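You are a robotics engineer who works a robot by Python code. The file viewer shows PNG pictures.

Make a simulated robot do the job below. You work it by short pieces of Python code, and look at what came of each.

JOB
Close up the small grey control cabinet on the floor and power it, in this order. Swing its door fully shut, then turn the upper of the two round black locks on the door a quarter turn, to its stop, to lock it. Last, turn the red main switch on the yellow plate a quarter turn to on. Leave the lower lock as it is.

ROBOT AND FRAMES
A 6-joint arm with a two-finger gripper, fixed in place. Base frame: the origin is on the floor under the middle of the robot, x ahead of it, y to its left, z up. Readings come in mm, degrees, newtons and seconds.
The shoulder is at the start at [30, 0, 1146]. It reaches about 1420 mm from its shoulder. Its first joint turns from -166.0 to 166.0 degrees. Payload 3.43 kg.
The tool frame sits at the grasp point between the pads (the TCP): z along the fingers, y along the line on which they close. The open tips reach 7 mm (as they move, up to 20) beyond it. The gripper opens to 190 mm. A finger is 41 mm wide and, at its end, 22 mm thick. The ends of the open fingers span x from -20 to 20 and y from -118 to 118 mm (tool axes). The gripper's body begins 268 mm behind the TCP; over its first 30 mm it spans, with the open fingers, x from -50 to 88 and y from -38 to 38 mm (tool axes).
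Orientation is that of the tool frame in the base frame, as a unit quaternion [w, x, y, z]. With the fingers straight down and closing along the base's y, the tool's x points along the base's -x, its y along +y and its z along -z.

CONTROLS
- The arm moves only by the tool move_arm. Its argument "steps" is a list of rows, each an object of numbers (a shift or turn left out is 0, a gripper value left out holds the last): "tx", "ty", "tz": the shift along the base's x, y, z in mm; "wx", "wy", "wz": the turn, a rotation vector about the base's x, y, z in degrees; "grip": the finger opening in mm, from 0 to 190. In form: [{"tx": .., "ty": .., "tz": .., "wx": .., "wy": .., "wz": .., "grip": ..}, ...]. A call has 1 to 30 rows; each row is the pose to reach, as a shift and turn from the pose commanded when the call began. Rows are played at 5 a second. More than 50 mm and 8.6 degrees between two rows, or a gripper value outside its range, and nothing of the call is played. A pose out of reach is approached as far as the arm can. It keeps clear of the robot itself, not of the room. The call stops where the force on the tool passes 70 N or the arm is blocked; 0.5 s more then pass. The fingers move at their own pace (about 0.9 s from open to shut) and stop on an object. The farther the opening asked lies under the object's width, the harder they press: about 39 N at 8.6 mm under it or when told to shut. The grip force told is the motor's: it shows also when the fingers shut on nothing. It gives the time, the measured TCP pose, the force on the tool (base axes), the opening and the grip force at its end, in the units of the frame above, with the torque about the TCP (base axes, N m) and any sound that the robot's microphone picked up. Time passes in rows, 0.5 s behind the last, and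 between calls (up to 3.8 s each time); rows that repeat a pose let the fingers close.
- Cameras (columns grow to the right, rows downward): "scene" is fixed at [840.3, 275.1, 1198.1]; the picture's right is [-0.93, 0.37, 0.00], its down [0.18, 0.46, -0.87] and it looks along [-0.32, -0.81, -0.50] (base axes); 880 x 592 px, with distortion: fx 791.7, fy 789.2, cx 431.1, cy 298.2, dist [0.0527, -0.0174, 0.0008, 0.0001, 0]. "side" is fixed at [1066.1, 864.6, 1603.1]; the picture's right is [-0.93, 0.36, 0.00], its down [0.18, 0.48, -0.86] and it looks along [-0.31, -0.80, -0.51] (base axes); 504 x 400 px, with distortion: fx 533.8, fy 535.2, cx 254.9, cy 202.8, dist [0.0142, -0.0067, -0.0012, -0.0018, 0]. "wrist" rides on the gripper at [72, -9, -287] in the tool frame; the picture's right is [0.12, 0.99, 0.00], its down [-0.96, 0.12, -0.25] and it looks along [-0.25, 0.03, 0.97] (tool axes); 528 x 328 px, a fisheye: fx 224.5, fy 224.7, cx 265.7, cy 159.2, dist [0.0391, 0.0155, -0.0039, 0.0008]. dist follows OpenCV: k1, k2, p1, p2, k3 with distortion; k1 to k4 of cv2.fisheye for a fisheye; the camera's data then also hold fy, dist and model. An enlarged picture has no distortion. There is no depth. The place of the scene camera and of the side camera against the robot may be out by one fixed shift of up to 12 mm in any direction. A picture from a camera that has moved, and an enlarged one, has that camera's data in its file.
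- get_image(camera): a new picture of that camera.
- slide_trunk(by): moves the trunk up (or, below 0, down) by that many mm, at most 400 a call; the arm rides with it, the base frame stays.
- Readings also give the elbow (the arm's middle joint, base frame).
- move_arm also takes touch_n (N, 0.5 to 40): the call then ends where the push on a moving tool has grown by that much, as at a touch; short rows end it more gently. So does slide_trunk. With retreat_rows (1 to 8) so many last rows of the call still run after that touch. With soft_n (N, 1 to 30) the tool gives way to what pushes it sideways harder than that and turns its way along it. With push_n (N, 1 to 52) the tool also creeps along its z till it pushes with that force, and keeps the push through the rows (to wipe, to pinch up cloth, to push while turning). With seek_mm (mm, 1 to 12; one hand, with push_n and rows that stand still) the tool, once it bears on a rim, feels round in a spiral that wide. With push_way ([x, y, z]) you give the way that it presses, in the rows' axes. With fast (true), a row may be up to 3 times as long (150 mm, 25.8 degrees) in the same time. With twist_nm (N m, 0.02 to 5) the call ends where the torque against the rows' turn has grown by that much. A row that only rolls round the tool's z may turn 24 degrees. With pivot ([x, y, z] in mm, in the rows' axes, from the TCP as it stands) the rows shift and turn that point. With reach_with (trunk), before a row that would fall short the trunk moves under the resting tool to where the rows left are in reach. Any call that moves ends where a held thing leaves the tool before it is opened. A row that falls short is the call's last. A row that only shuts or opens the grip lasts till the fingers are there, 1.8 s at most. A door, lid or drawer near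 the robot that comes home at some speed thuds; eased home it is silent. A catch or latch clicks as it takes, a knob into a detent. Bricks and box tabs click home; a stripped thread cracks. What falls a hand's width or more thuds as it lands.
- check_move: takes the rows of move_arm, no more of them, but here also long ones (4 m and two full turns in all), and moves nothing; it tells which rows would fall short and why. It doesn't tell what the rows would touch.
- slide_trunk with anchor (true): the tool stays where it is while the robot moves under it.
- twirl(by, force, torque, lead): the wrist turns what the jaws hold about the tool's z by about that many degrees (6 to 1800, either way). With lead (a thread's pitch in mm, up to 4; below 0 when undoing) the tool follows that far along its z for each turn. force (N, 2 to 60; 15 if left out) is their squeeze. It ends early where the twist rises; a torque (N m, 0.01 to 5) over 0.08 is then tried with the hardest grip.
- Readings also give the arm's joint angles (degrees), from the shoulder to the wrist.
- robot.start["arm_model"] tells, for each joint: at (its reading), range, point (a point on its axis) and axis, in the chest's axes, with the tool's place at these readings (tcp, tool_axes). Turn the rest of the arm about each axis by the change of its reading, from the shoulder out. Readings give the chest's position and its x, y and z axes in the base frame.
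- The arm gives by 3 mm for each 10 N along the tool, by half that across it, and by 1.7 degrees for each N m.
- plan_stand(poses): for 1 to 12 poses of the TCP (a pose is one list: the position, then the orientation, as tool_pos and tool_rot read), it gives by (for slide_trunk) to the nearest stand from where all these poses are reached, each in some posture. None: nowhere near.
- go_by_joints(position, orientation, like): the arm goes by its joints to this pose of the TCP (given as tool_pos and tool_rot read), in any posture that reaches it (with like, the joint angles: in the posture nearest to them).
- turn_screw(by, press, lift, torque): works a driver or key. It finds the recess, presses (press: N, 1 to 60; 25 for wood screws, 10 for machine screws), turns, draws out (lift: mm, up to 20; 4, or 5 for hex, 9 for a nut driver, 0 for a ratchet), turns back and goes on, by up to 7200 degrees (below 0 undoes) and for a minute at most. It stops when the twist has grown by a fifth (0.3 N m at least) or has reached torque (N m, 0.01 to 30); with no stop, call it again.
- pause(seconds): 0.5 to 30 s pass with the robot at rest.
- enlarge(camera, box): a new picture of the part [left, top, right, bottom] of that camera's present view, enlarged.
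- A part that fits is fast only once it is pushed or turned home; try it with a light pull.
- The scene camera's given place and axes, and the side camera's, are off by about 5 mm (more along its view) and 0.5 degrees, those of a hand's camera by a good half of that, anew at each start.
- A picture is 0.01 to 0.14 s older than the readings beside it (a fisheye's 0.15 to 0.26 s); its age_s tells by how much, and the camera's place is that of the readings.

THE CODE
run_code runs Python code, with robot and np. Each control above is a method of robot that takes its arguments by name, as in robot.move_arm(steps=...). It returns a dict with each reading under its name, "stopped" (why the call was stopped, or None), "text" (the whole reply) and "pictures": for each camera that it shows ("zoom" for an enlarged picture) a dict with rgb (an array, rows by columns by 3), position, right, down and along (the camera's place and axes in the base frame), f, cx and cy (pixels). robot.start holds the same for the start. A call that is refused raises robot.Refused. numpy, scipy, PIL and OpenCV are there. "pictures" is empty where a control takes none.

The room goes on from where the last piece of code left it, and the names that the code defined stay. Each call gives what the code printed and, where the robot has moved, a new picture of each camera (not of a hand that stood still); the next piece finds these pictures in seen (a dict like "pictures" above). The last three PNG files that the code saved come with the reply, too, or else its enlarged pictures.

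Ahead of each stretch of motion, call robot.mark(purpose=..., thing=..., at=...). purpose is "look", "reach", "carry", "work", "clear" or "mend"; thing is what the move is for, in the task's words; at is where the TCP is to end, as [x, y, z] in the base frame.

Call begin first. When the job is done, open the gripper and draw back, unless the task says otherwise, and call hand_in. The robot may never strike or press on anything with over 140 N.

Request:
begin()

```text
The code runs in /workdir/runs/start0.
time: 0.0
tool_pos: [252.6, -793.4, 891.0]
tool_rot: [0.0, 0.0, 1.0, 0.001]
contact_force: [-0.4, -0.5, -0.2]
wrist_torque: [0.04, 0.02, 0.03]
gripper_width: 190.0
finger_force: 0.1
joint angles: [74.3, 46.1, 0.0, 77.6, 0.0, 56.3, -74.3]
elbow: [150.0, -425.3, 1509.3]
trunk travel left (down, up): [-123.0, 317.0]
chest position: [1.0, 1.1, 1143.8]
chest axes: [[1.0, -0.0001, -0.0004], [0.0001, 1.0, 0.0001], [0.0004, -0.0001, 1.0]]
at 0 s; pictures: scene, wrist, side
```

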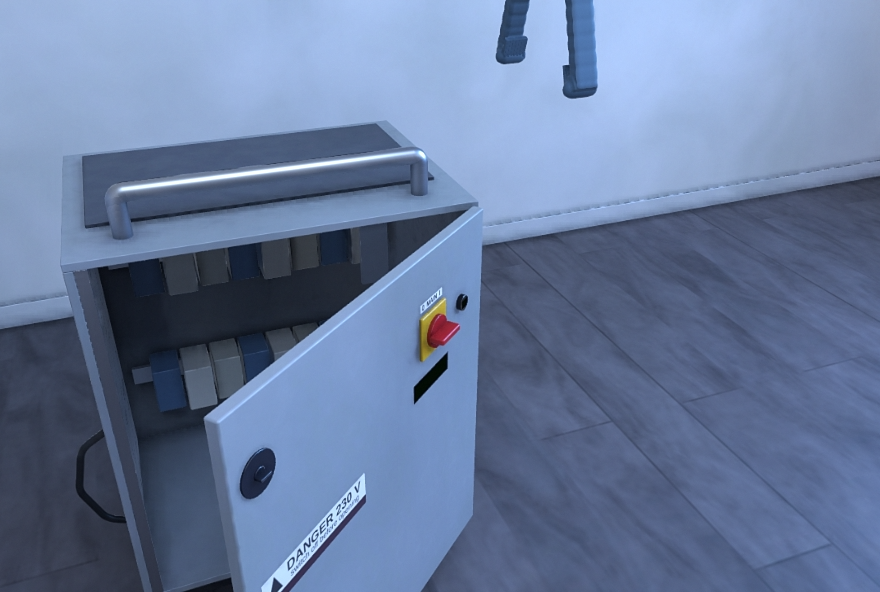

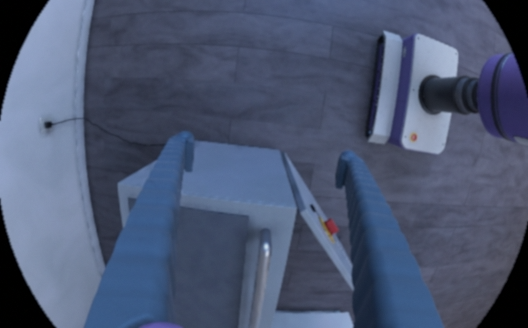

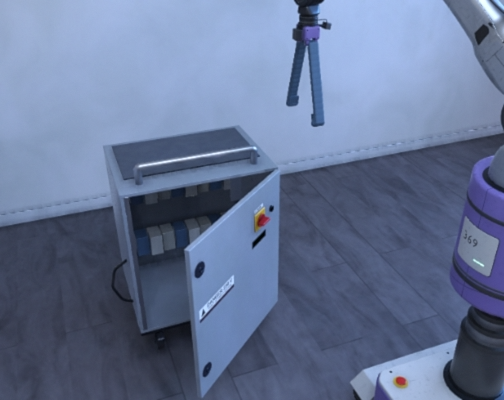

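```python
import json
s=robot.start
print({k:v for k,v in s.items() if k not in('pictures','text')})
for k,p in s['pictures'].items():
    print(k,{a:b for a,b in p.items() if a!='rgb'})
from PIL import Image
z=robot.enlarge(camera='scene',box=[200,400,340,520]); print(z['text']); Image.fromarray(z['pictures']['zoom']['rgb']).save('a.png')
z=robot.enlarge(camera='scene',box=[380,270,500,410]); Image.fromarray(z['pictures']['zoom']['rgb']).save('b.png')
z=robot.enlarge(camera='side',box=[80,100,330,400]); Image.fromarray(z['pictures']['zoom']['rgb']).save('c.png')
print({a:b for a,b in z['pictures']['zoom'].items() if a!='rgb'})
```

```text
{'stopped': None, 'time': 0.0, 'tool_pos': [252.6, -793.4, 891.0], 'tool_rot': [0.0, 0.0, 1.0, 0.001], 'contact_force': [-0.4, -0.5, -0.2], 'wrist_torque': [0.04, 0.02, 0.03], 'gripper_width': 190.0, 'finger_force': 0.1, 'joint angles': [74.3, 46.1, 0.0, 77.6, 0.0, 56.3, -74.3], 'elbow': [150.0, -425.3, 1509.3], 'trunk travel left (down, up)': [-123.0, 317.0], 'chest position': [1.0, 1.1, 1143.8], 'chest axes': [[1.0, -0.0001, -0.0004], [0.0001, 1.0, 0.0001], [0.0004, -0.0001, 1.0]], 'arm_model': {'at': [74.31, 46.11, 0.0, 77.62, 0.0, 56.26, -74.31], 'range': [[-164.0, 164.0], [-84.0, 118.0], [0.0, 0.0], [2.0, 147.0], [-164.0, 164.0], [-115.0, 115.0], [-172.0, 172.0]], 'point': [[29.7, 0.1, -176.5], [29.6, 0.2, 1.5], [62.9, -118.5, 120.1], [149.0, -425.4, 364.3], [186.7, -559.6, 325.3], [252.5, -793.7, 163.0], [252.5, -793.7, 93.0]], 'axis': [[0.0004, -0.0001, -1.0], [0.9628, 0.2704, 0.0003], [0.0, 0.0, 0.0], [0.9628, 0.2704, 0.0003], [0.225, -0.8007, -0.5552], [0.9628, 0.2704, 0.0003], [0.0003, -0.0001, -1.0]], 'slides': [False, False, False, False, False, False, False], 'tcp': [252.6, -793.8, -252.0], 'tool_axes': [[-1.0, 0.0, -0.0003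], [0.0, 1.0, -0.0001], [0.0003, -0.0001, -1.0]]}}
scene {'position': array([ 840.3,  275.1, 1198.1]), 'right': array([-0.931 ,  0.3651,  0.    ]), 'down': array([ 0.182 ,  0.4641, -0.8669]), 'along': array([-0.3165, -0.807 , -0.4985]), 'f': 791.7, 'cx': 431.1, 'cy': 298.2, 'fy': 789.2, 'dist': array([ 0.0527, -0.0174,  0.0008,  0.0001,  0.    ]), 'model': 'radial', 'age_s': 0.078}
wrist {'position': array([ 180.7, -802.5, 1178.2]), 'right': array([-1.196e-01,  9.928e-01,  2.000e-04]), 'down': array([0.9621, 0.1159, 0.2466]), 'along': array([ 0.2448,  0.0297, -0.9691]), 'f': 224.5, 'cx': 265.7, 'cy': 159.2, 'fy': 224.7, 'dist': array([ 0.0391,  0.0155, -0.0039,  0.0008]), 'model': 'fisheye', 'age_s': 0.215}
side {'position': array([1066.1,  864.6, 1603.1]), 'right': array([-0.9345,  0.356 ,  0.    ]), 'down': array([ 0.1811,  0.4755, -0.8609]), 'along': array([-0.3065, -0.8045, -0.5088]), 'f': 533.8, 'cx': 254.9, 'cy': 202.8, 'fy': 535.2, 'dist': array([ 0.0142, -0.0067, -0.0012, -0.0018,  0.    ]), 'model': 'radial', 'age_s': 0.071}
4.90 times; it has an f, cx and cy of its own
{'position': array([1066.1,  864.6, 1603.1]), 'right': array([-0.9345,  0.356 ,  0.    ]), 'down': array([ 0.1811,  0.4755, -0.8609]), 'along': array([-0.3065, -0.8045, -0.5088]), 'f': 705.9, 'cx': 317.5, 'cy': 135.3, 'age_s': 0.071}
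at 0 s; pictures: a.png, b.png, c.png
```

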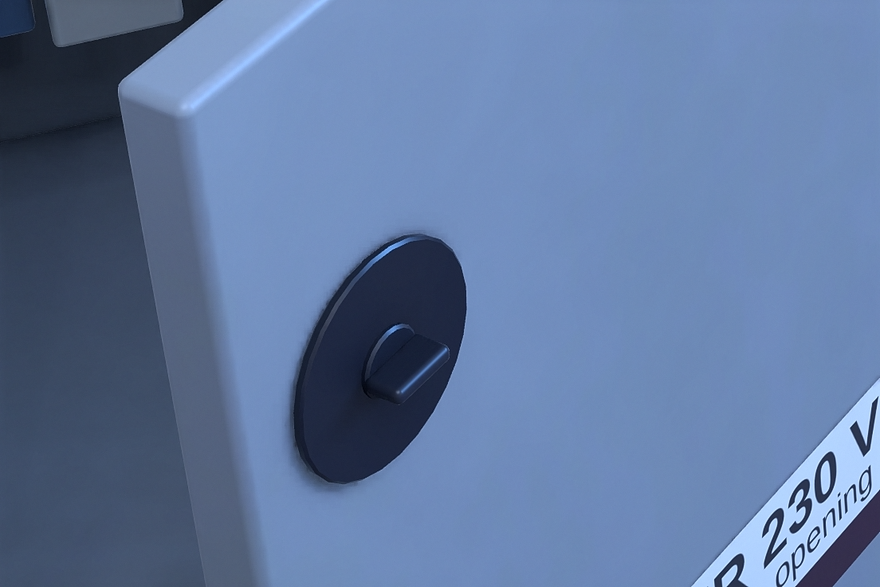

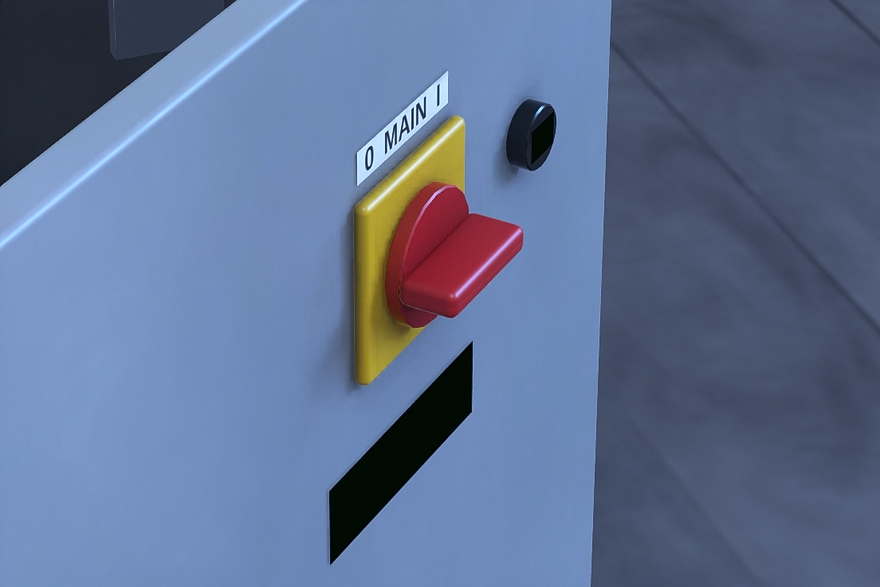

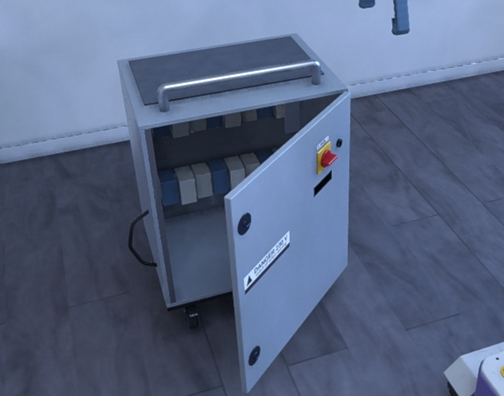

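```python
import cv2
Z={}
def zoom(name,cam,box,save=True):
    z=robot.enlarge(camera=cam,box=box)['pictures']['zoom']; Z[name]=z
    if save: Image.fromarray(z['rgb']).save(name+'.png')
    print(name,z['rgb'].shape,z['f'],z['cx'],z['cy'],z.get('model'))
    return z
def ray(p,u,v):
    fx=p['f']; fy=p.get('fy',fx)
    K=np.array([[fx,0,p['cx']],[0,fy,p['cy']],[0,0,1.]])
    pt=np.array([[[u,v]]],float)
    if p.get('model')=='fisheye': n=cv2.fisheye.undistortPoints(pt,K,np.array(p['dist']))[0,0]
    elif p.get('model')=='radial': n=cv2.undistortPoints(pt,K,np.array(p['dist']))[0,0]
    else: n=np.array([(u-p['cx'])/fx,(v-p['cy'])/fy])
    d=n[0]*np.array(p['right'])+n[1]*np.array(p['down'])+np.array(p['along'])
    return np.array(p['position'],float),d/np.linalg.norm(d)
def proj(p,X):
    X=np.atleast_2d(np.array(X,float))-np.array(p['position'])
    c=np.stack([X@p['right'],X@p['down'],X@p['along']],1)
    fx=p['f']; fy=p.get('fy',fx)
    K=np.array([[fx,0,p['cx']],[0,fy,p['cy']],[0,0,1.]])
    if p.get('model')=='fisheye': return cv2.fisheye.projectPoints(c[None],np.zeros(3),np.zeros(3),K,np.array(p['dist']))[0][0]
    d=np.array(p['dist']) if p.get('model')=='radial' else np.zeros(5)
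    return cv2.projectPoints(c,np.zeros(3),np.zeros(3),K,d)[0][:,0]
def tri(*rs):
    A=np.zeros((3,3));b=np.zeros(3)
    for o,d in rs:
        M=np.eye(3)-np.outer(d,d);A+=M;b+=M@o
    X=np.linalg.solve(A,b)
    return X,[round(float(np.linalg.norm(np.cross(X-o,d))),1) for o,d in rs]
def onplane(r,p0,n):
    o,d=r; n=np.array(n,float); return o+d*((np.array(p0)-o)@n)/(d@n)
np.set_printoptions(precision=2,suppress=True)
zoom('w1','wrist',[240,130,400,328])
zoom('w2','wrist',[100,120,310,328])
zoom('s1','scene',[40,100,500,440])
```

```text
w1 (528, 528, 3) 448.9 110.7 65.5 None
w2 (528, 528, 3) 395.5 433.0 85.0 None
s1 (587, 880, 3) 1365.8 714.0 341.9 None
at 0 s; pictures: w1.png, w2.png, s1.png
```

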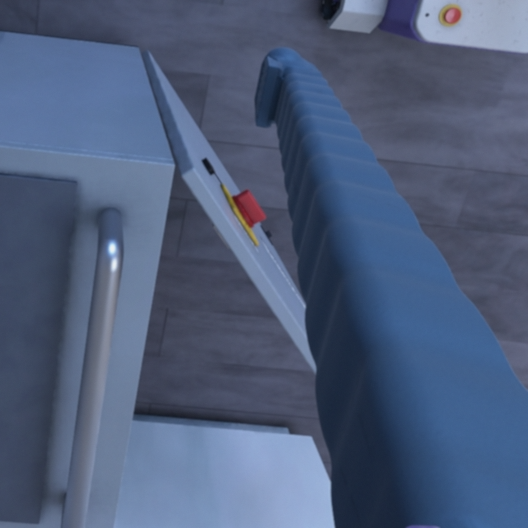

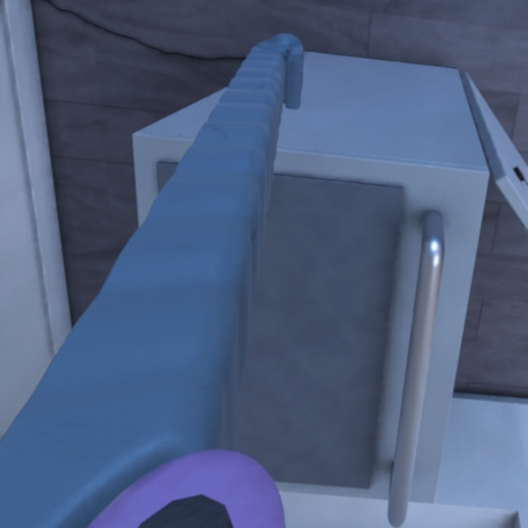

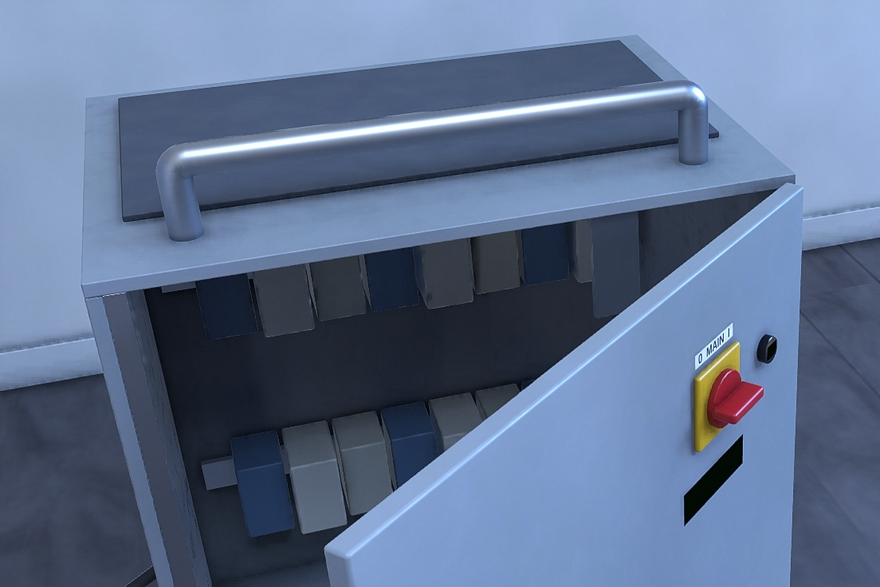

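```python
s1,w1,w2=Z['s1'],Z['w1'],Z['w2']
FR=tri(ray(s1,795,176),ray(w1,174,164));print('FR',FR)
FL=tri(ray(s1,82,286),ray(w2,435,502));print('FL',FL)
BR=tri(ray(s1,637,35),ray(w2,133,134));print('BR',BR)
print('door top hinge outer',tri(ray(s1,803,188),ray(w1,192,170)))
print('switch',tri(ray(s1,745,402),ray(w1,256,205)))
print('lamp',tri(ray(s1,770,348),ray(w1,210,165)))
zoom('d1','side',[150,230,260,400])
zoom('d2','side',[220,150,300,260])
zoom('d3','side',[90,115,290,215])
```

```text
FR (array([ 385.67, -707.26,  741.67]), [4.7, 4.7])
FL (array([ 946.81, -706.03,  743.88]), [2.5, 2.5])
BR (array([  385.85, -1125.19,   745.36]), [4.7, 4.7])
door top hinge outer (array([ 389.51, -686.07,  740.24]), [6.3, 6.3])
switch (array([ 490.46, -560.6 ,  624.22]), [3.9, 3.9])
lamp (array([ 438.33, -633.41,  623.  ]), [4.7, 4.7])
d1 (396, 504, 3) 1245.9 368.1 -63.4 None
d2 (396, 504, 3) 1923.9 233.4 189.6 None
d3 (396, 504, 3) 1348.4 415.2 292.7 None
at 0 s; pictures: d1.png, d2.png, d3.png
```

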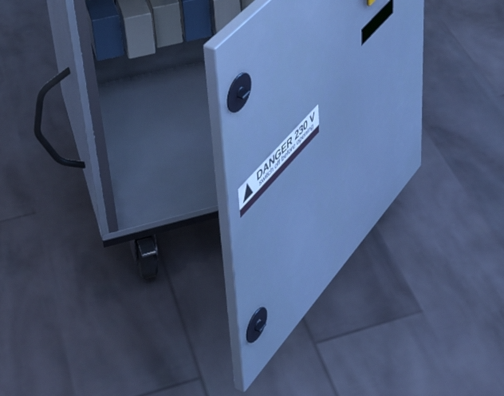

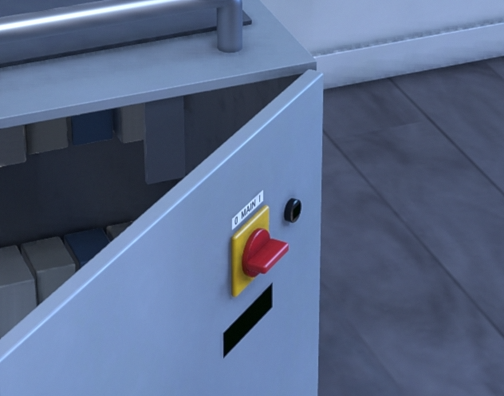

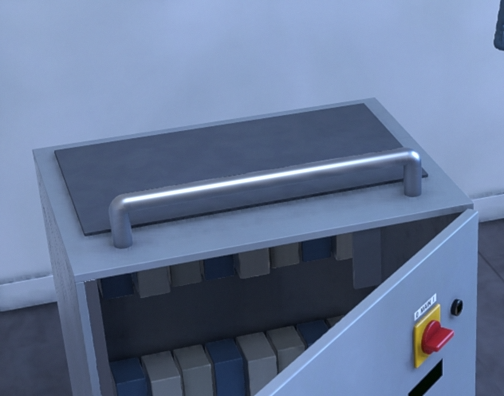

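```python
sc=s['pictures']['scene']; sd=s['pictures']['side']
for nm,uv in dict(FR=(795,176),FL=(82,286),BR=(637,35),BL=(86,98),dho=(803,188),dhi=(786,183),dfo=(346,553),dfi=(325,546)).items():
    print(nm,onplane(ray(s1,*uv),[0,0,743],[0,0,1]),onplane(ray(s1,*uv),[0,0,738],[0,0,1]))
for nm,uv in dict(FR=(472,201),FL=(74,277),BR=(374,97),BL=(33,150),dho=(478,212)).items():
    print('side',nm,onplane(ray(Z['d3'],*uv),[0,0,743],[0,0,1]))
print('side dfo',onplane(ray(Z['d1'],215,48),[0,0,738],[0,0,1]))
zoom('f1','scene',[480,0,620,110])
zoom('f2','side',[270,60,350,135])
zoom('a','scene',[200,400,340,520],False);zoom('b','scene',[380,270,500,410],False)
from PIL import ImageDraw
for k in('f1','f2'):
    im=Image.fromarray(Z[k]['rgb']);d=ImageDraw.Draw(im)
    for yy in(-118,-95,95,118):
        for xx in(-20,20):
            u,v=proj(Z[k],[252.6+xx,-793.4+yy,884])[0]; d.ellipse([u-2,v-2,u+2,v+2],fill='red')
    im.save(k+'.png')
```

```text
FR [ 384.48 -699.13  743.  ] [ 379.47 -709.83  738.  ]
FL [ 945.33 -702.82  743.  ] [ 946.48 -713.57  738.  ]
BR [  383.4 -1121.3   743. ] [  378.38 -1136.64   738.  ]
BL [  945.01 -1125.52   743.  ] [  946.16 -1140.91   738.  ]
dho [ 388.77 -673.56  743.  ] [ 383.81 -683.98  738.  ]
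dhi [ 397.66 -688.27  743.  ] [ 392.8  -698.86  738.  ]
dfo [ 813.3  -324.74  743.  ] [ 813.   -331.33  738.  ]
dfi [ 822.81 -334.77  743.  ] [ 822.62 -341.47  738.  ]
side FR [ 381.88 -705.33  743.  ]
side FL [ 941.7  -687.58  743.  ]
side BR [  384.41 -1117.05   743.  ]
side BL [  940.93 -1103.41   743.  ]
side dho [ 387.35 -670.94  743.  ]
side dfo [ 806.95 -325.34  738.  ]
f1 (587, 880, 3) 4246.8 -194.2 1594.3 None
f2 (396, 504, 3) 2829.1 -40.0 753.4 None
a (587, 880, 3) 3877.3 1224.8 -497.4 None
b (587, 880, 3) 3312.1 402.6 118.1 None
at 0 s; pictures: f1.png, f2.png
```

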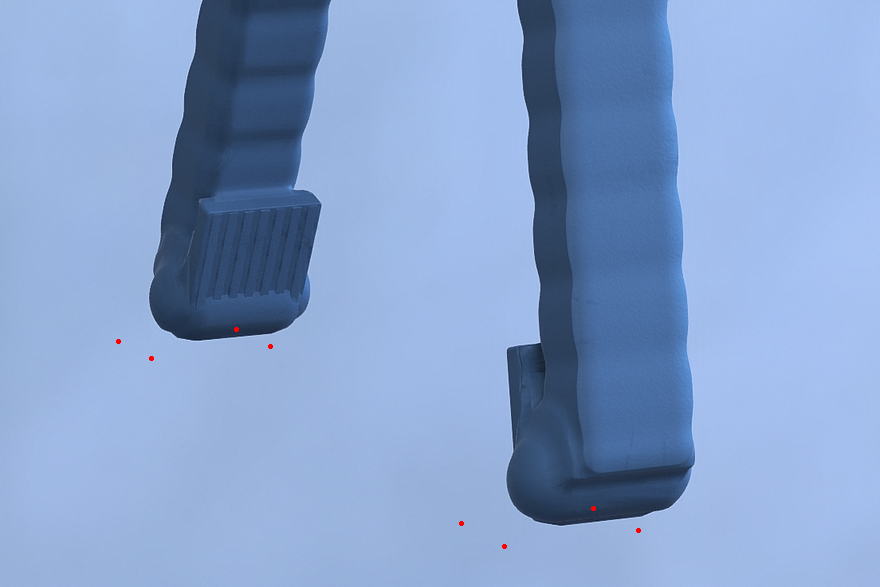

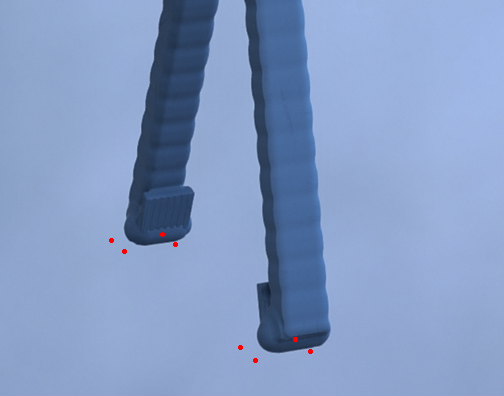

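```python
from scipy.spatial.transform import Rotation as Rot
from scipy.optimize import least_squares
off=-12*sc['right']+3*sc['down']
def cor(p,o=None):
    q=dict(p); q['position']=np.array(p['position'])+(off if o is None else o); return q
c1=cor(s1)
for nm,a,w,b in [('FR',(795,176),w1,(174,164)),('FL',(82,286),w2,(435,502)),('BR',(637,35),w2,(133,134)),('dho',(803,188),w1,(192,170)),('sw',(745,402),w1,(256,205))]:
    print(nm,tri(ray(c1,*a),ray(w,*b)))
print('wall?',onplane(ray(w1,200,420),[0,0,0],[0,0,1]),onplane(ray(w1,312,437),[0,0,0],[0,0,1]))
zt=736
A=onplane(ray(c1,803,188),[0,0,zt],[0,0,1]);B=onplane(ray(cor(Z['a']),186,107),[0,0,zt],[0,0,1])
u=(B-A)/np.linalg.norm(B-A);n=np.array([-u[1],u[0],0]);print(A,B,np.linalg.norm(B-A),np.degrees(np.arctan2(u[1],u[0])))
def loc(X): return np.array([(X-A)@u,(X-A)@n,X[2]])
print('inner corner',loc(onplane(ray(cor(Z['a']),119,88),[0,0,zt],[0,0,1])))
ca=cor(Z['a']);cb=cor(Z['b'])
for nm,uv,h in [('disc c',(384,362),3),('disc top',(420,238),3),('disc bot',(345,484),3),('disc L',(302,415),3),('disc R',(466,300),3),('hub top',(402,328),5),('hubL',(366,380),5)]:
    print(nm,loc(onplane(ray(ca,*uv),A+h*n,n)))
for h in (12,15,18,21):
    print(h,[loc(onplane(ray(ca,*uv),A+h*n,n)) for uv in[(401,391),(449,347),(401,404),(450,359)]])
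for nm,uv,h in [('pl TL',(366,208),6),('pl TR',(465,117),6),('pl BL',(366,386),6),('red top',(445,188),14),('red bot',(420,327),14)]:
    print(nm,loc(onplane(ray(cb,*uv),A+h*n,n)))
for h in (30,35,40,45):
    print(h,[loc(onplane(ray(cb,*uv),A+h*n,n)) for uv in[(453,296),(523,228),(453,319),(523,249)]])
R0=Rot.from_quat([0,1,0,0]); Rh=Rot.from_rotvec([-np.pi/2,0,0])*R0
def q(R): x=R.as_quat(); return [float(x[3]),float(x[0]),float(x[1]),float(x[2])]
def roll(a): return Rh*Rot.from_rotvec([0,0,np.radians(a)])
print(Rh.as_matrix())
print(robot.plan_stand(poses=[[700,-380,660]+q(Rh),[905,-665,660]+q(Rh),[905,-665,660]+q(roll(90)),[905,-665,660]+q(roll(-90)),[555,-650,620]+q(Rh),[555,-650,620]+q(roll(90))])['text'])
```

```text
FR (array([ 392.73, -708.62,  737.15]), [0.4, 0.4])
FL (array([ 957.1 , -705.64,  740.62]), [0.1, 0.1])
BR (array([  392.83, -1133.92,   738.11]), [1.1, 1.1])
dho (array([ 396.58, -687.25,  735.84]), [1.1, 1.1])
sw (array([ 497.77, -561.04,  620.23]), [1.3, 1.3])
wall? [1673.06 -317.53    0.  ] [1701.54   76.71    0.  ]
[ 396.12 -685.72  736.  ] [ 823.96 -331.58  736.  ] 555.3868343637794 39.61584949752215
inner corner [557.19 -14.92 736.  ]
disc c [517.29   3.   643.84]
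disc top [502.22   3.   665.6 ]
disc bot [533.07   3.   623.28]
disc L [541.72   3.   649.3 ]
disc R [491.14   3.   640.29]
hub top [512.89   5.   650.46]
hubL [525.     5.   646.03]
12 [array([522.73,  12.  , 644.35]), array([507.4 ,  12.  , 644.02]), array([523.24,  12.  , 641.23]), array([507.56,  12.  , 640.87])]
15 [array([525.76,  15.  , 648.15]), array([510.53,  15.  , 647.82]), array([526.27,  15.  , 645.06]), array([510.7 ,  15.  , 644.69])]
18 [array([528.79,  18.  , 651.95]), array([513.66,  18.  , 651.62]), array([529.29,  18.  , 648.88]), array([513.83,  18.  , 648.52])]
21 [array([531.82,  21.  , 655.75]), array([516.8 ,  21.  , 655.42]), array([532.32,  21.  , 652.7 ]), array([516.96,  21.  , 652.34])]
pl TL [188.87   6.   651.02]
pl TR [122.54   6.   650.72]
pl BL [189.62   6.   583.65]
red top [151.16  14.   640.8 ]
red bot [167.78  14.   596.51]
30 [array([175.12,  30.  , 617.77]), array([126.04,  30.  , 616.73]), array([174.98,  30.  , 608.89]), array([125.71,  30.  , 608.34])]
35 [array([184.55,  35.  , 624.7 ]), array([136.06,  35.  , 623.67]), array([184.41,  35.  , 615.92]), array([135.73,  35.  , 615.37])]
40 [array([193.99,  40.  , 631.62]), array([146.08,  40.  , 630.61]), array([193.85,  40.  , 622.95]), array([145.75,  40.  , 622.41])]
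45 [array([203.42,  45.  , 638.54]), array([156.1 ,  45.  , 637.55]), array([203.28,  45.  , 629.98]), array([155.78,  45.  , 629.45])]
[[-1.  0.  0.]
 [ 0.  0. -1.]
 [-0. -1. -0.]]
by: None
at 0 s; pictures: scene, wrist, side
```

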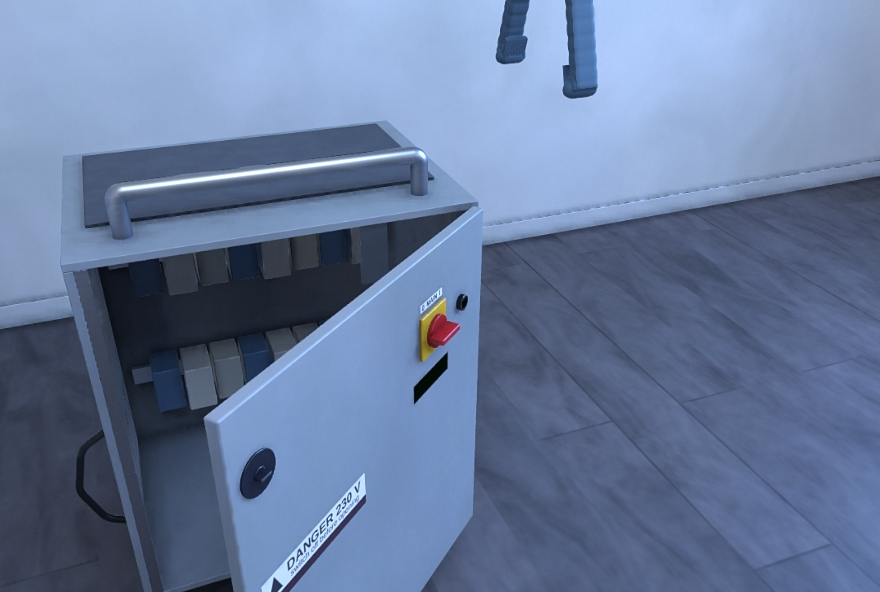

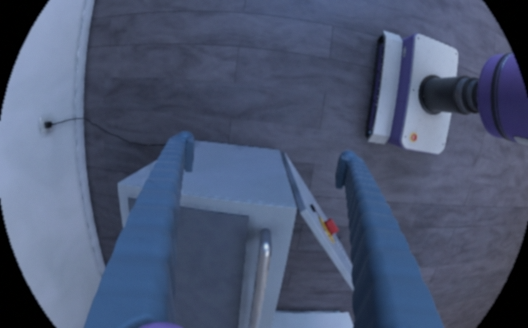

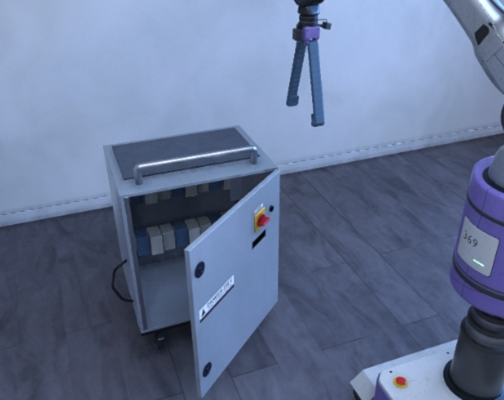

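```python
am=s['arm_model'];at=np.array(am['at']);P=np.array(am['point']);AX=np.array(am['axis']);RG=np.array(am['range'])
def fk(qq,chest):
    R=np.eye(3);t=np.zeros(3);pts=[]
    for i in range(7):
        pts.append(R@P[i]+t+chest)
        if i==2: continue
        Ri=Rot.from_rotvec(AX[i]/np.linalg.norm(AX[i])*np.radians(qq[i]-at[i])).as_matrix()
        t=R@(P[i]-Ri@P[i])+t;R=R@Ri
    return R@np.array(am['tcp'])+t+chest,R@np.array(am['tool_axes']).T,pts
idx=[0,1,3,4,5,6]
def ik(p,R,q0,chest):
    def f(x):
        qq=np.zeros(7);qq[idx]=x;pp,RR,_=fk(qq,chest)
        return np.r_[pp-p,300*(Rot.from_matrix(RR)*R.inv()).as_rotvec()]
    r=least_squares(f,np.array(q0)[idx]);qq=np.zeros(7);qq[idx]=r.x
    return qq,np.linalg.norm(r.fun),bool(np.all((qq>=RG[:,0])&(qq<=RG[:,1])))
from scipy.spatial.transform import Slerp
ch0=np.array(s['chest position'])
for dz in (0,-80,-120):
    ch=ch0+[0,0,dz];qq=at.copy();p=np.array([252.6,-793.4,891+dz]);R=R0
    print('dz',dz)
    for pn,Rn in [([700,-380,645],Rh),([830,-670,645],Rh),([915,-668,645],Rh),([915,-668,645],roll(90)),([915,-668,645],roll(0)),([915,-668,645],roll(-90)),([555,-650,618],Rh),([555,-650,618],roll(90))]:
        pn=np.array(pn,float);sl=Slerp([0,1],Rot.concatenate([R,Rn]))
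        for t in np.linspace(0,1,9)[1:]:
            qq,e,ok=ik(p+(pn-p)*t,sl(t),qq,ch)
        print(pn,qq,round(e,1),ok);p,R=pn,Rn
for pn,Rn in [([700,-380,645],Rh),([915,-668,645],Rh),([915,-668,645],roll(90)),([915,-668,645],roll(-90)),([555,-650,618],Rh),([555,-650,618],roll(90))]:
    print(pn,robot.plan_stand(poses=[pn+q(Rn)])['text'])
```

```text
dz 0
[ 700. -380.  645.] [ -2.9   93.62   0.    78.41 -87.13  90.38  82.04] 0.0 True
[ 830. -670.  645.] [  17.77  104.79    0.     37.29 -104.18   79.18   53.42] 0.0 True
[ 915. -668.  645.] [ 16.53 113.97   0.    10.49 -99.97  72.47  35.7 ] 26.1 True
[ 915. -668.  645.] [ 16.53 113.97   0.    10.49 -99.97  72.47 125.7 ] 26.1 True
[ 915. -668.  645.] [ 16.53 113.97   0.    10.49 -99.97  72.47  35.7 ] 26.1 True
[ 915. -668.  645.] [ 16.53 113.97   0.    10.49 -99.97  72.48 -54.3 ] 26.0 True
[ 555. -650.  618.] [  24.25   95.09    0.     89.4  -114.18   91.83   94.08] 0.0 True
[ 555. -650.  618.] [  24.24   95.08    0.     89.4  -114.18   91.82  184.07] 0.0 False
dz -80
[ 700. -380.  645.] [ -2.9   85.44   0.    87.38 -87.12  90.34  82.82] 0.0 True
[ 830. -670.  645.] [  17.77   94.17    0.     52.45 -104.98   80.32   57.88] 0.0 True
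[ 915. -668.  645.] [ 16.11 110.04   0.    10.49 -98.42  75.46  31.55] 4.6 True
[ 915. -668.  645.] [ 16.11 110.04   0.    10.49 -98.42  75.46 121.54] 4.6 True
[ 915. -668.  645.] [ 16.11 110.04   0.    10.49 -98.42  75.46  31.55] 4.6 True
[ 915. -668.  645.] [ 16.11 110.04   0.    10.49 -98.42  75.47 -58.45] 4.5 True
[ 555. -650.  618.] [ 24.25 159.73   0.   -77.53 -86.5   65.98  -8.55] 0.0 False
[ 555. -650.  618.] [ 24.24 159.73   0.   -77.53 -86.49  65.99  81.44] 0.0 False
dz -120
[ 700. -380.  645.] [ -2.9   81.47   0.    91.16 -87.12  90.35  82.63] 0.0 True
[ 830. -670.  645.] [  17.77   89.73    0.     57.74 -105.11   80.54   58.71] 0.0 True
[ 915. -668.  645.] [ 16.03 101.53   0.    25.42 -99.8   77.24  38.04] 0.0 True
[ 915. -668.  645.] [ 16.03 101.54   0.    25.4  -99.79  77.23 128.02] 0.0 True
[ 915. -668.  645.] [ 16.03 101.53   0.    25.42 -99.8   77.24  38.04] 0.0 True
[ 915. -668.  645.] [ 16.03 101.5    0.    25.5  -99.81  77.24 -51.92] 0.0 True
[ 555. -650.  618.] [  24.25   83.      0.    102.46 -114.15   92.23   94.98] 0.0 True
[ 555. -650.  618.] [  24.24   83.      0.    102.46 -114.15   92.23  184.97] 0.0 False
[700, -380, 645] by: -100.0
[915, -668, 645] by: None
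[915, -668, 645] by: None
[915, -668, 645] by: None
[555, -650, 618] by: 0.0
[555, -650, 618] by: 0.0
at 0 s; pictures: scene, wrist, side
```

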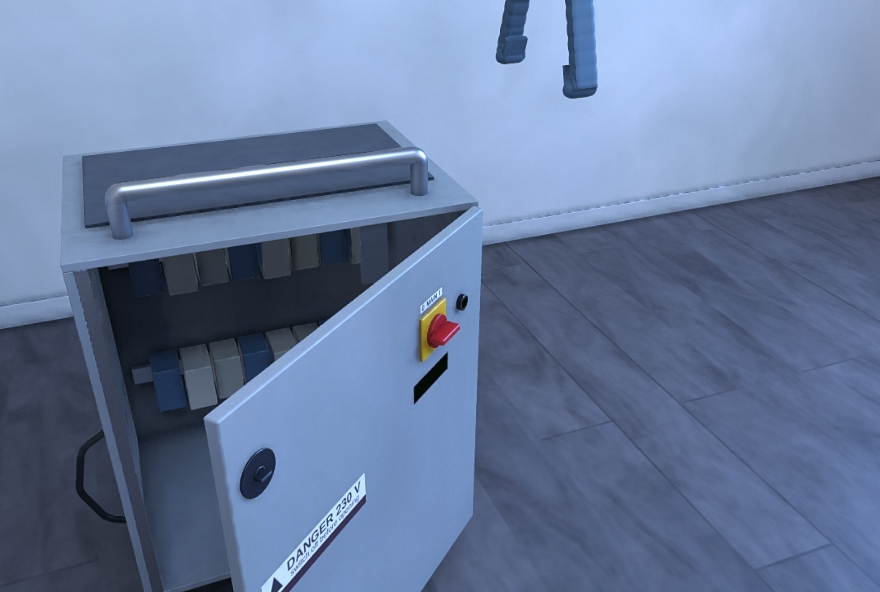

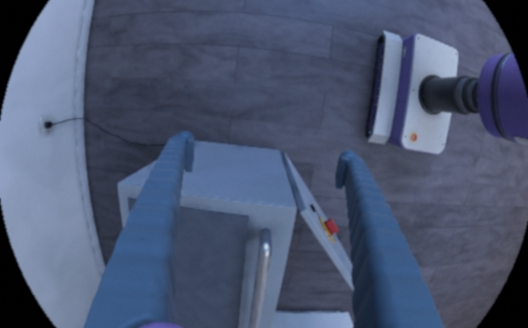

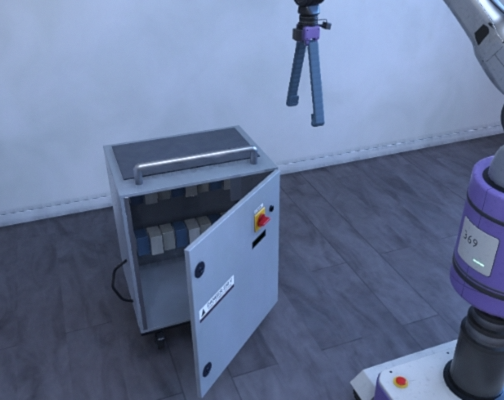

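```python
cmd={'p':np.array([252.6,-793.4,891.0]),'R':R0}
def rows_of(poses):
    out=[]
    for p,R,g in poses:
        d=np.array(p,float)-cmd['p'];w=np.degrees((R*cmd['R'].inv()).as_rotvec())
        r=dict(tx=float(d[0]),ty=float(d[1]),tz=float(d[2]),wx=float(w[0]),wy=float(w[1]),wz=float(w[2]))
        if g is not None: r['grip']=float(g)
        out.append(r)
    return out
def Rof(r): w,x,y,z=r['tool_rot']; return Rot.from_quat([x,y,z,w])
def go(poses,**kw):
    global last
    r=robot.move_arm(steps=rows_of(poses),**kw);last=r
    print(r['text'])
    if r['stopped']: cmd['p']=np.array(r['tool_pos']);cmd['R']=Rof(r)
    else: cmd['p']=np.array(poses[-1][0],float);cmd['R']=poses[-1][1]
    return r
def pitch(a): return Rot.from_rotvec([-np.radians(a),0,0])*R0
p0=cmd['p'].copy();p1=np.array([400,-750,893.]);p2=np.array([510,-660,885.])
poses=[((1-t)**2*p0+2*t*(1-t)*p1+t*t*p2,pitch(6*t*t),20) for t in np.linspace(0,1,9)[1:]]
robot.mark(purpose='reach',thing='door',at=[700,-345,645])
r=go(poses)
w=robot.get_image(camera='wrist')['pictures']['wrist']
L=A+517*u;L[2]=644
uv=proj(w,L)[0];print(uv)
zoom('w3','wrist',[int(uv[0]-35),int(uv[1]-35),int(uv[0]+35),min(328,int(uv[1]+35))])
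```

```text
time: 2.9
tool_pos: [509.2, -660.1, 886.2]
tool_rot: [0.0, 0.002, 0.999, -0.051]
contact_force: [-0.1, -0.5, 0.2]
wrist_torque: [0.0, 0.02, -0.04]
gripper_width: 19.9
finger_force: 0.1
joint angles: [52.2, 42.6, 0.0, 86.2, -5.0, 46.7, -48.6]
elbow: [289.2, -330.6, 1537.2]
joints allow a turn about the tool's z of: [220.0, -120.0]
trunk travel left (down, up): [-123.0, 317.0]
chest position: [1.4, 1.2, 1143.8]
chest axes: [[1.0, -0.0001, -0.0007], [0.0001, 1.0, 0.0001], [0.0007, -0.0001, 1.0]]
[367.26 248.76]
w3 (528, 528, 3) 1178.9 -364.1 -288.4 None
at 3 s; pictures: scene, wrist, side, w3.png
```

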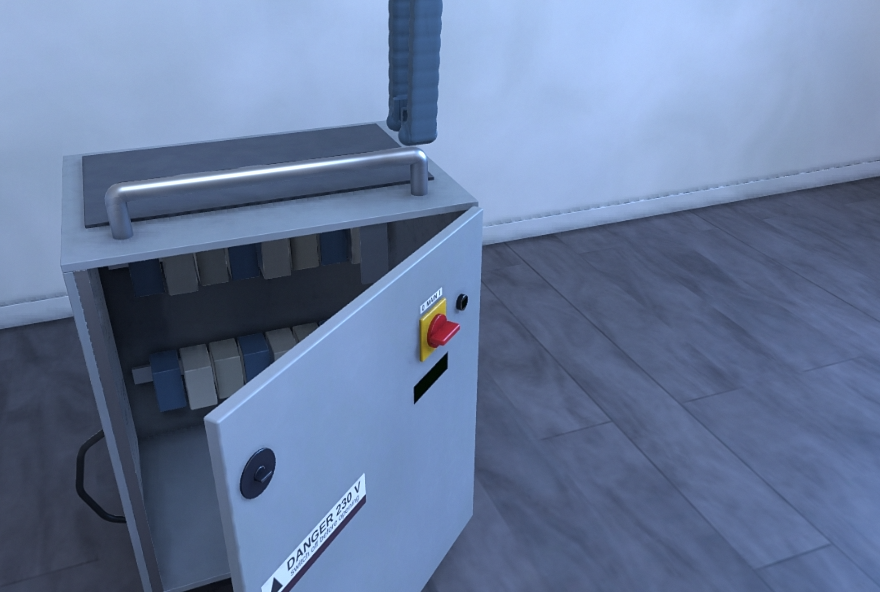

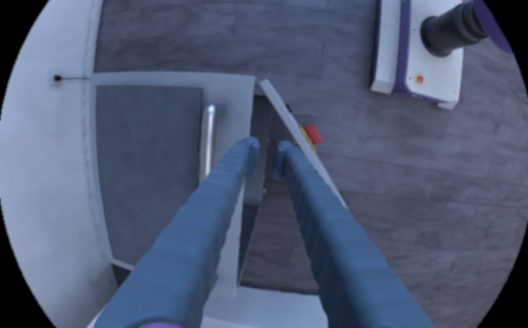

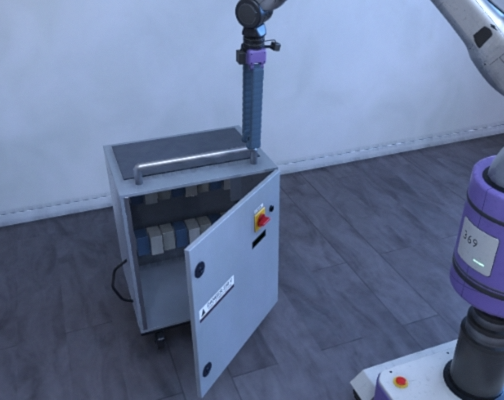

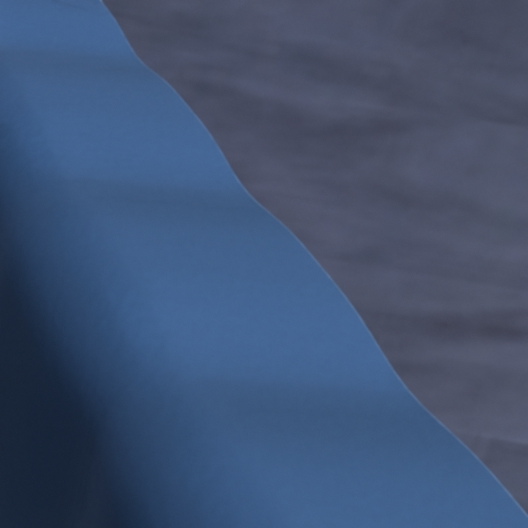

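```python
pose1=(np.array(last['tool_pos']),Rof(last))
zoom('g1','scene',[370,80,460,160])
zoom('g2','wrist',[235,125,305,195])
zoom('g3','wrist',[235,60,335,160])
def wcam(p,R,w=s['pictures']['wrist']):
    Rr=R*Rof(s).inv();qv=dict(w)
    qv['position']=np.array(p)+Rr.apply(w['position']-np.array(s['tool_pos']))
    for k in('right','down','along'): qv[k]=Rr.apply(w[k])
    return qv
for p,a in [([600,-580,875],8),([640,-570,870],10),([630,-590,870],10)]:
    c=wcam(p,pitch(a));print(loc(c['position']),proj(c,[L,L-35*n]))
```

```text
g1 (587, 880, 3) 5825.9 558.3 1605.3 None
g2 (528, 528, 3) 1666.7 230.9 258.0 None
g3 (528, 528, 3) 1085.7 159.8 523.7 None
[ 189.18   21.57 1160.61] [[354.11 223.68]
 [342.24 229.82]]
[ 232.72   11.43 1154.33] [[358.45 212.13]
 [346.05 218.54]]
[ 212.26    2.4  1154.33] [[364.83 216.69]
 [352.55 223.04]]
at 3 s; pictures: g1.png, g2.png, g3.png
```

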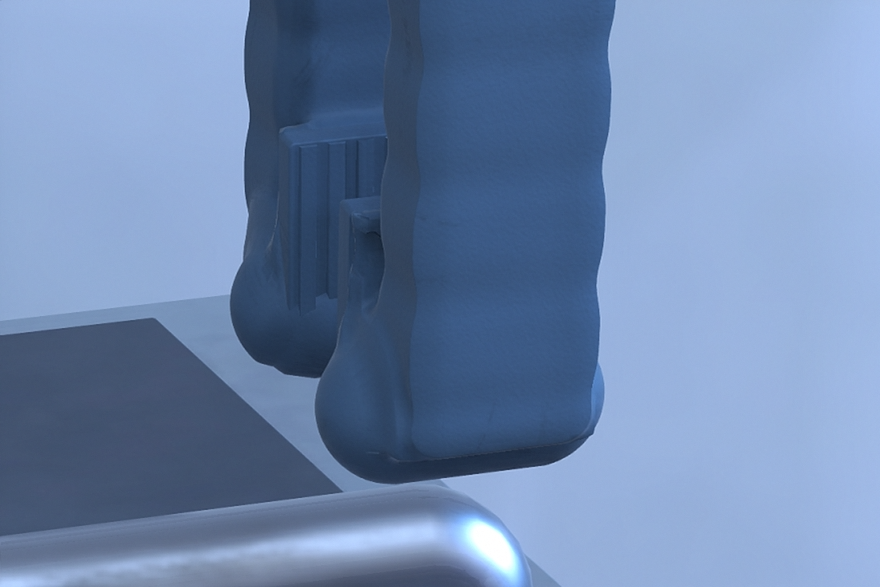

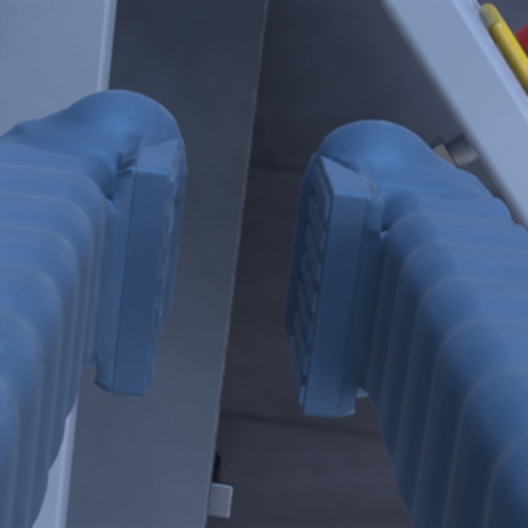

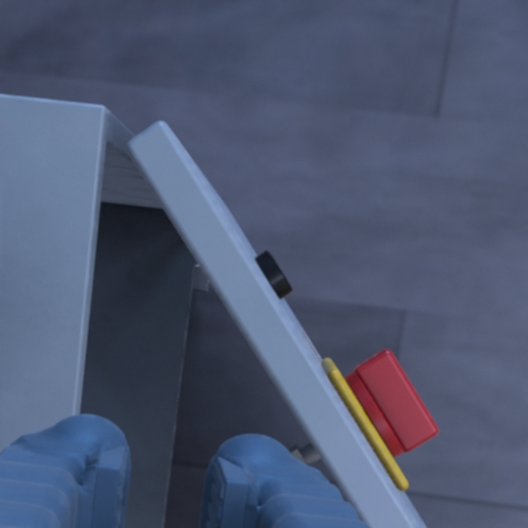

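```python
p0=cmd['p'].copy();p2=np.array([655,-575,868.])
poses=[(p0+(p2-p0)*t,pitch(6+9*t),20) for t in np.linspace(0,1,5)[1:]]
r=go(poses)
pose2=(np.array(last['tool_pos']),Rof(last))
w=robot.get_image(camera='wrist')['pictures']['wrist']
uv=proj(w,L)[0];print(uv,loc(w['position']))
zoom('w3','wrist',[int(uv[0]-35),int(uv[1]-35),int(uv[0]+35),min(328,int(uv[1]+35))])
uv=proj(sc,last['tool_pos'])[0]
zoom('g4','scene',[int(uv[0]-45),int(uv[1]-40),int(uv[0]+55),int(uv[1]+40)])
```

```text
time: 4.1
tool_pos: [655.4, -576.6, 868.8]
tool_rot: [-0.005, 0.002, 0.991, -0.132]
contact_force: [-0.8, -0.7, 0.2]
wrist_torque: [0.01, -0.03, 0.02]
gripper_width: 19.9
finger_force: 0.1
joint angles: [36.7, 44.4, 0.0, 87.0, -19.0, 41.4, -23.0]
elbow: [373.8, -256.3, 1524.0]
joints allow a turn about the tool's z of: [190.0, -150.0]
trunk travel left (down, up): [-123.0, 317.0]
chest position: [1.3, 0.9, 1143.8]
chest axes: [[1.0, -0.0001, -0.0007], [0.0001, 1.0, 0.0003], [0.0007, -0.0003, 1.0]]
[371.45 212.68] [ 257.14   14.74 1148.8 ]
w3 (528, 528, 3) 1256.5 -406.4 -79.4 None
g4 (587, 880, 3) 5796.2 1287.7 1210.8 None
at 4 s; pictures: scene, wrist, side, w3.png, g4.png
```

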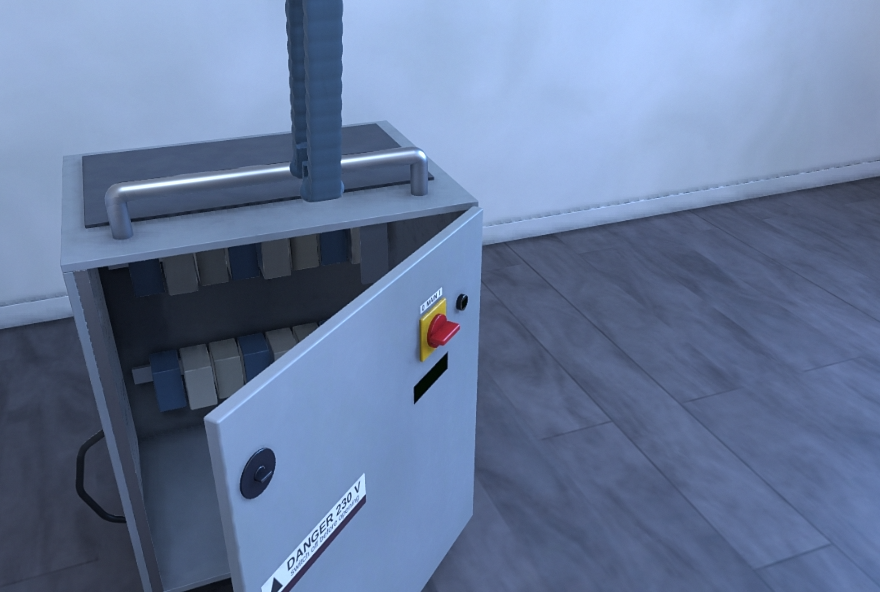

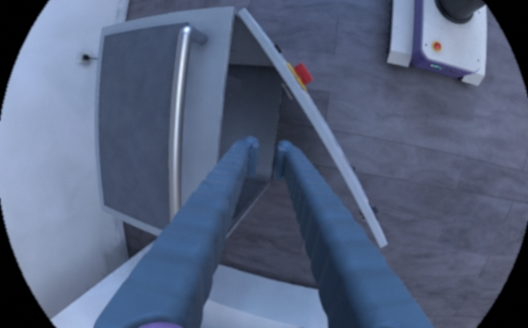

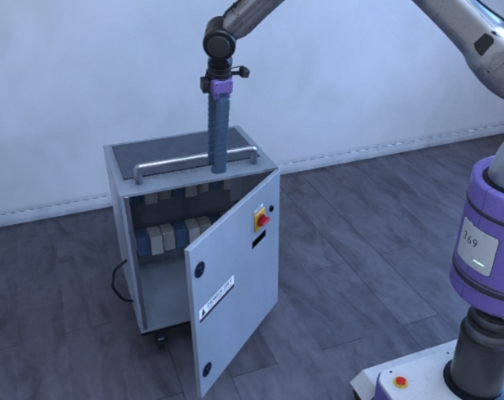

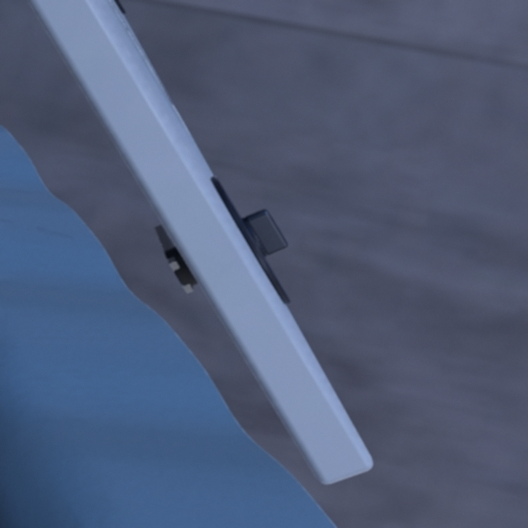

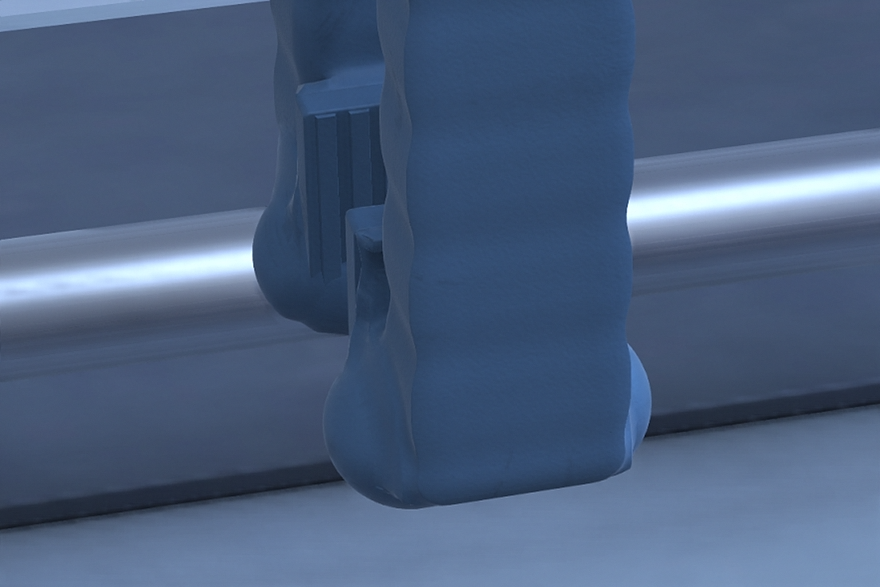

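```python
z=zoom('w4','wrist',[348,192,392,236],False)
im=z['rgb'].astype(float);im=np.clip((im/140)**0.8*255,0,255).astype(np.uint8)
Image.fromarray(im[130:390,100:360]).resize((1040,1040),Image.BICUBIC).save('w4.png')
zoom('w5','wrist',[325,145,375,195])
zoom('w6','wrist',[265,40,325,110])
zoom('w7','wrist',[215,0,275,60],False)
```

```text
w4 (528, 528, 3) 1969.7 -749.5 -272.7 None
w5 (528, 528, 3) 1969.7 -521.2 160.9 None
w6 (528, 528, 3) 1429.6 55.6 845.2 None
w7 (528, 528, 3) 1398.9 418.4 1183.1 None
at 4 s; pictures: w4.png, w5.png, w6.png
```

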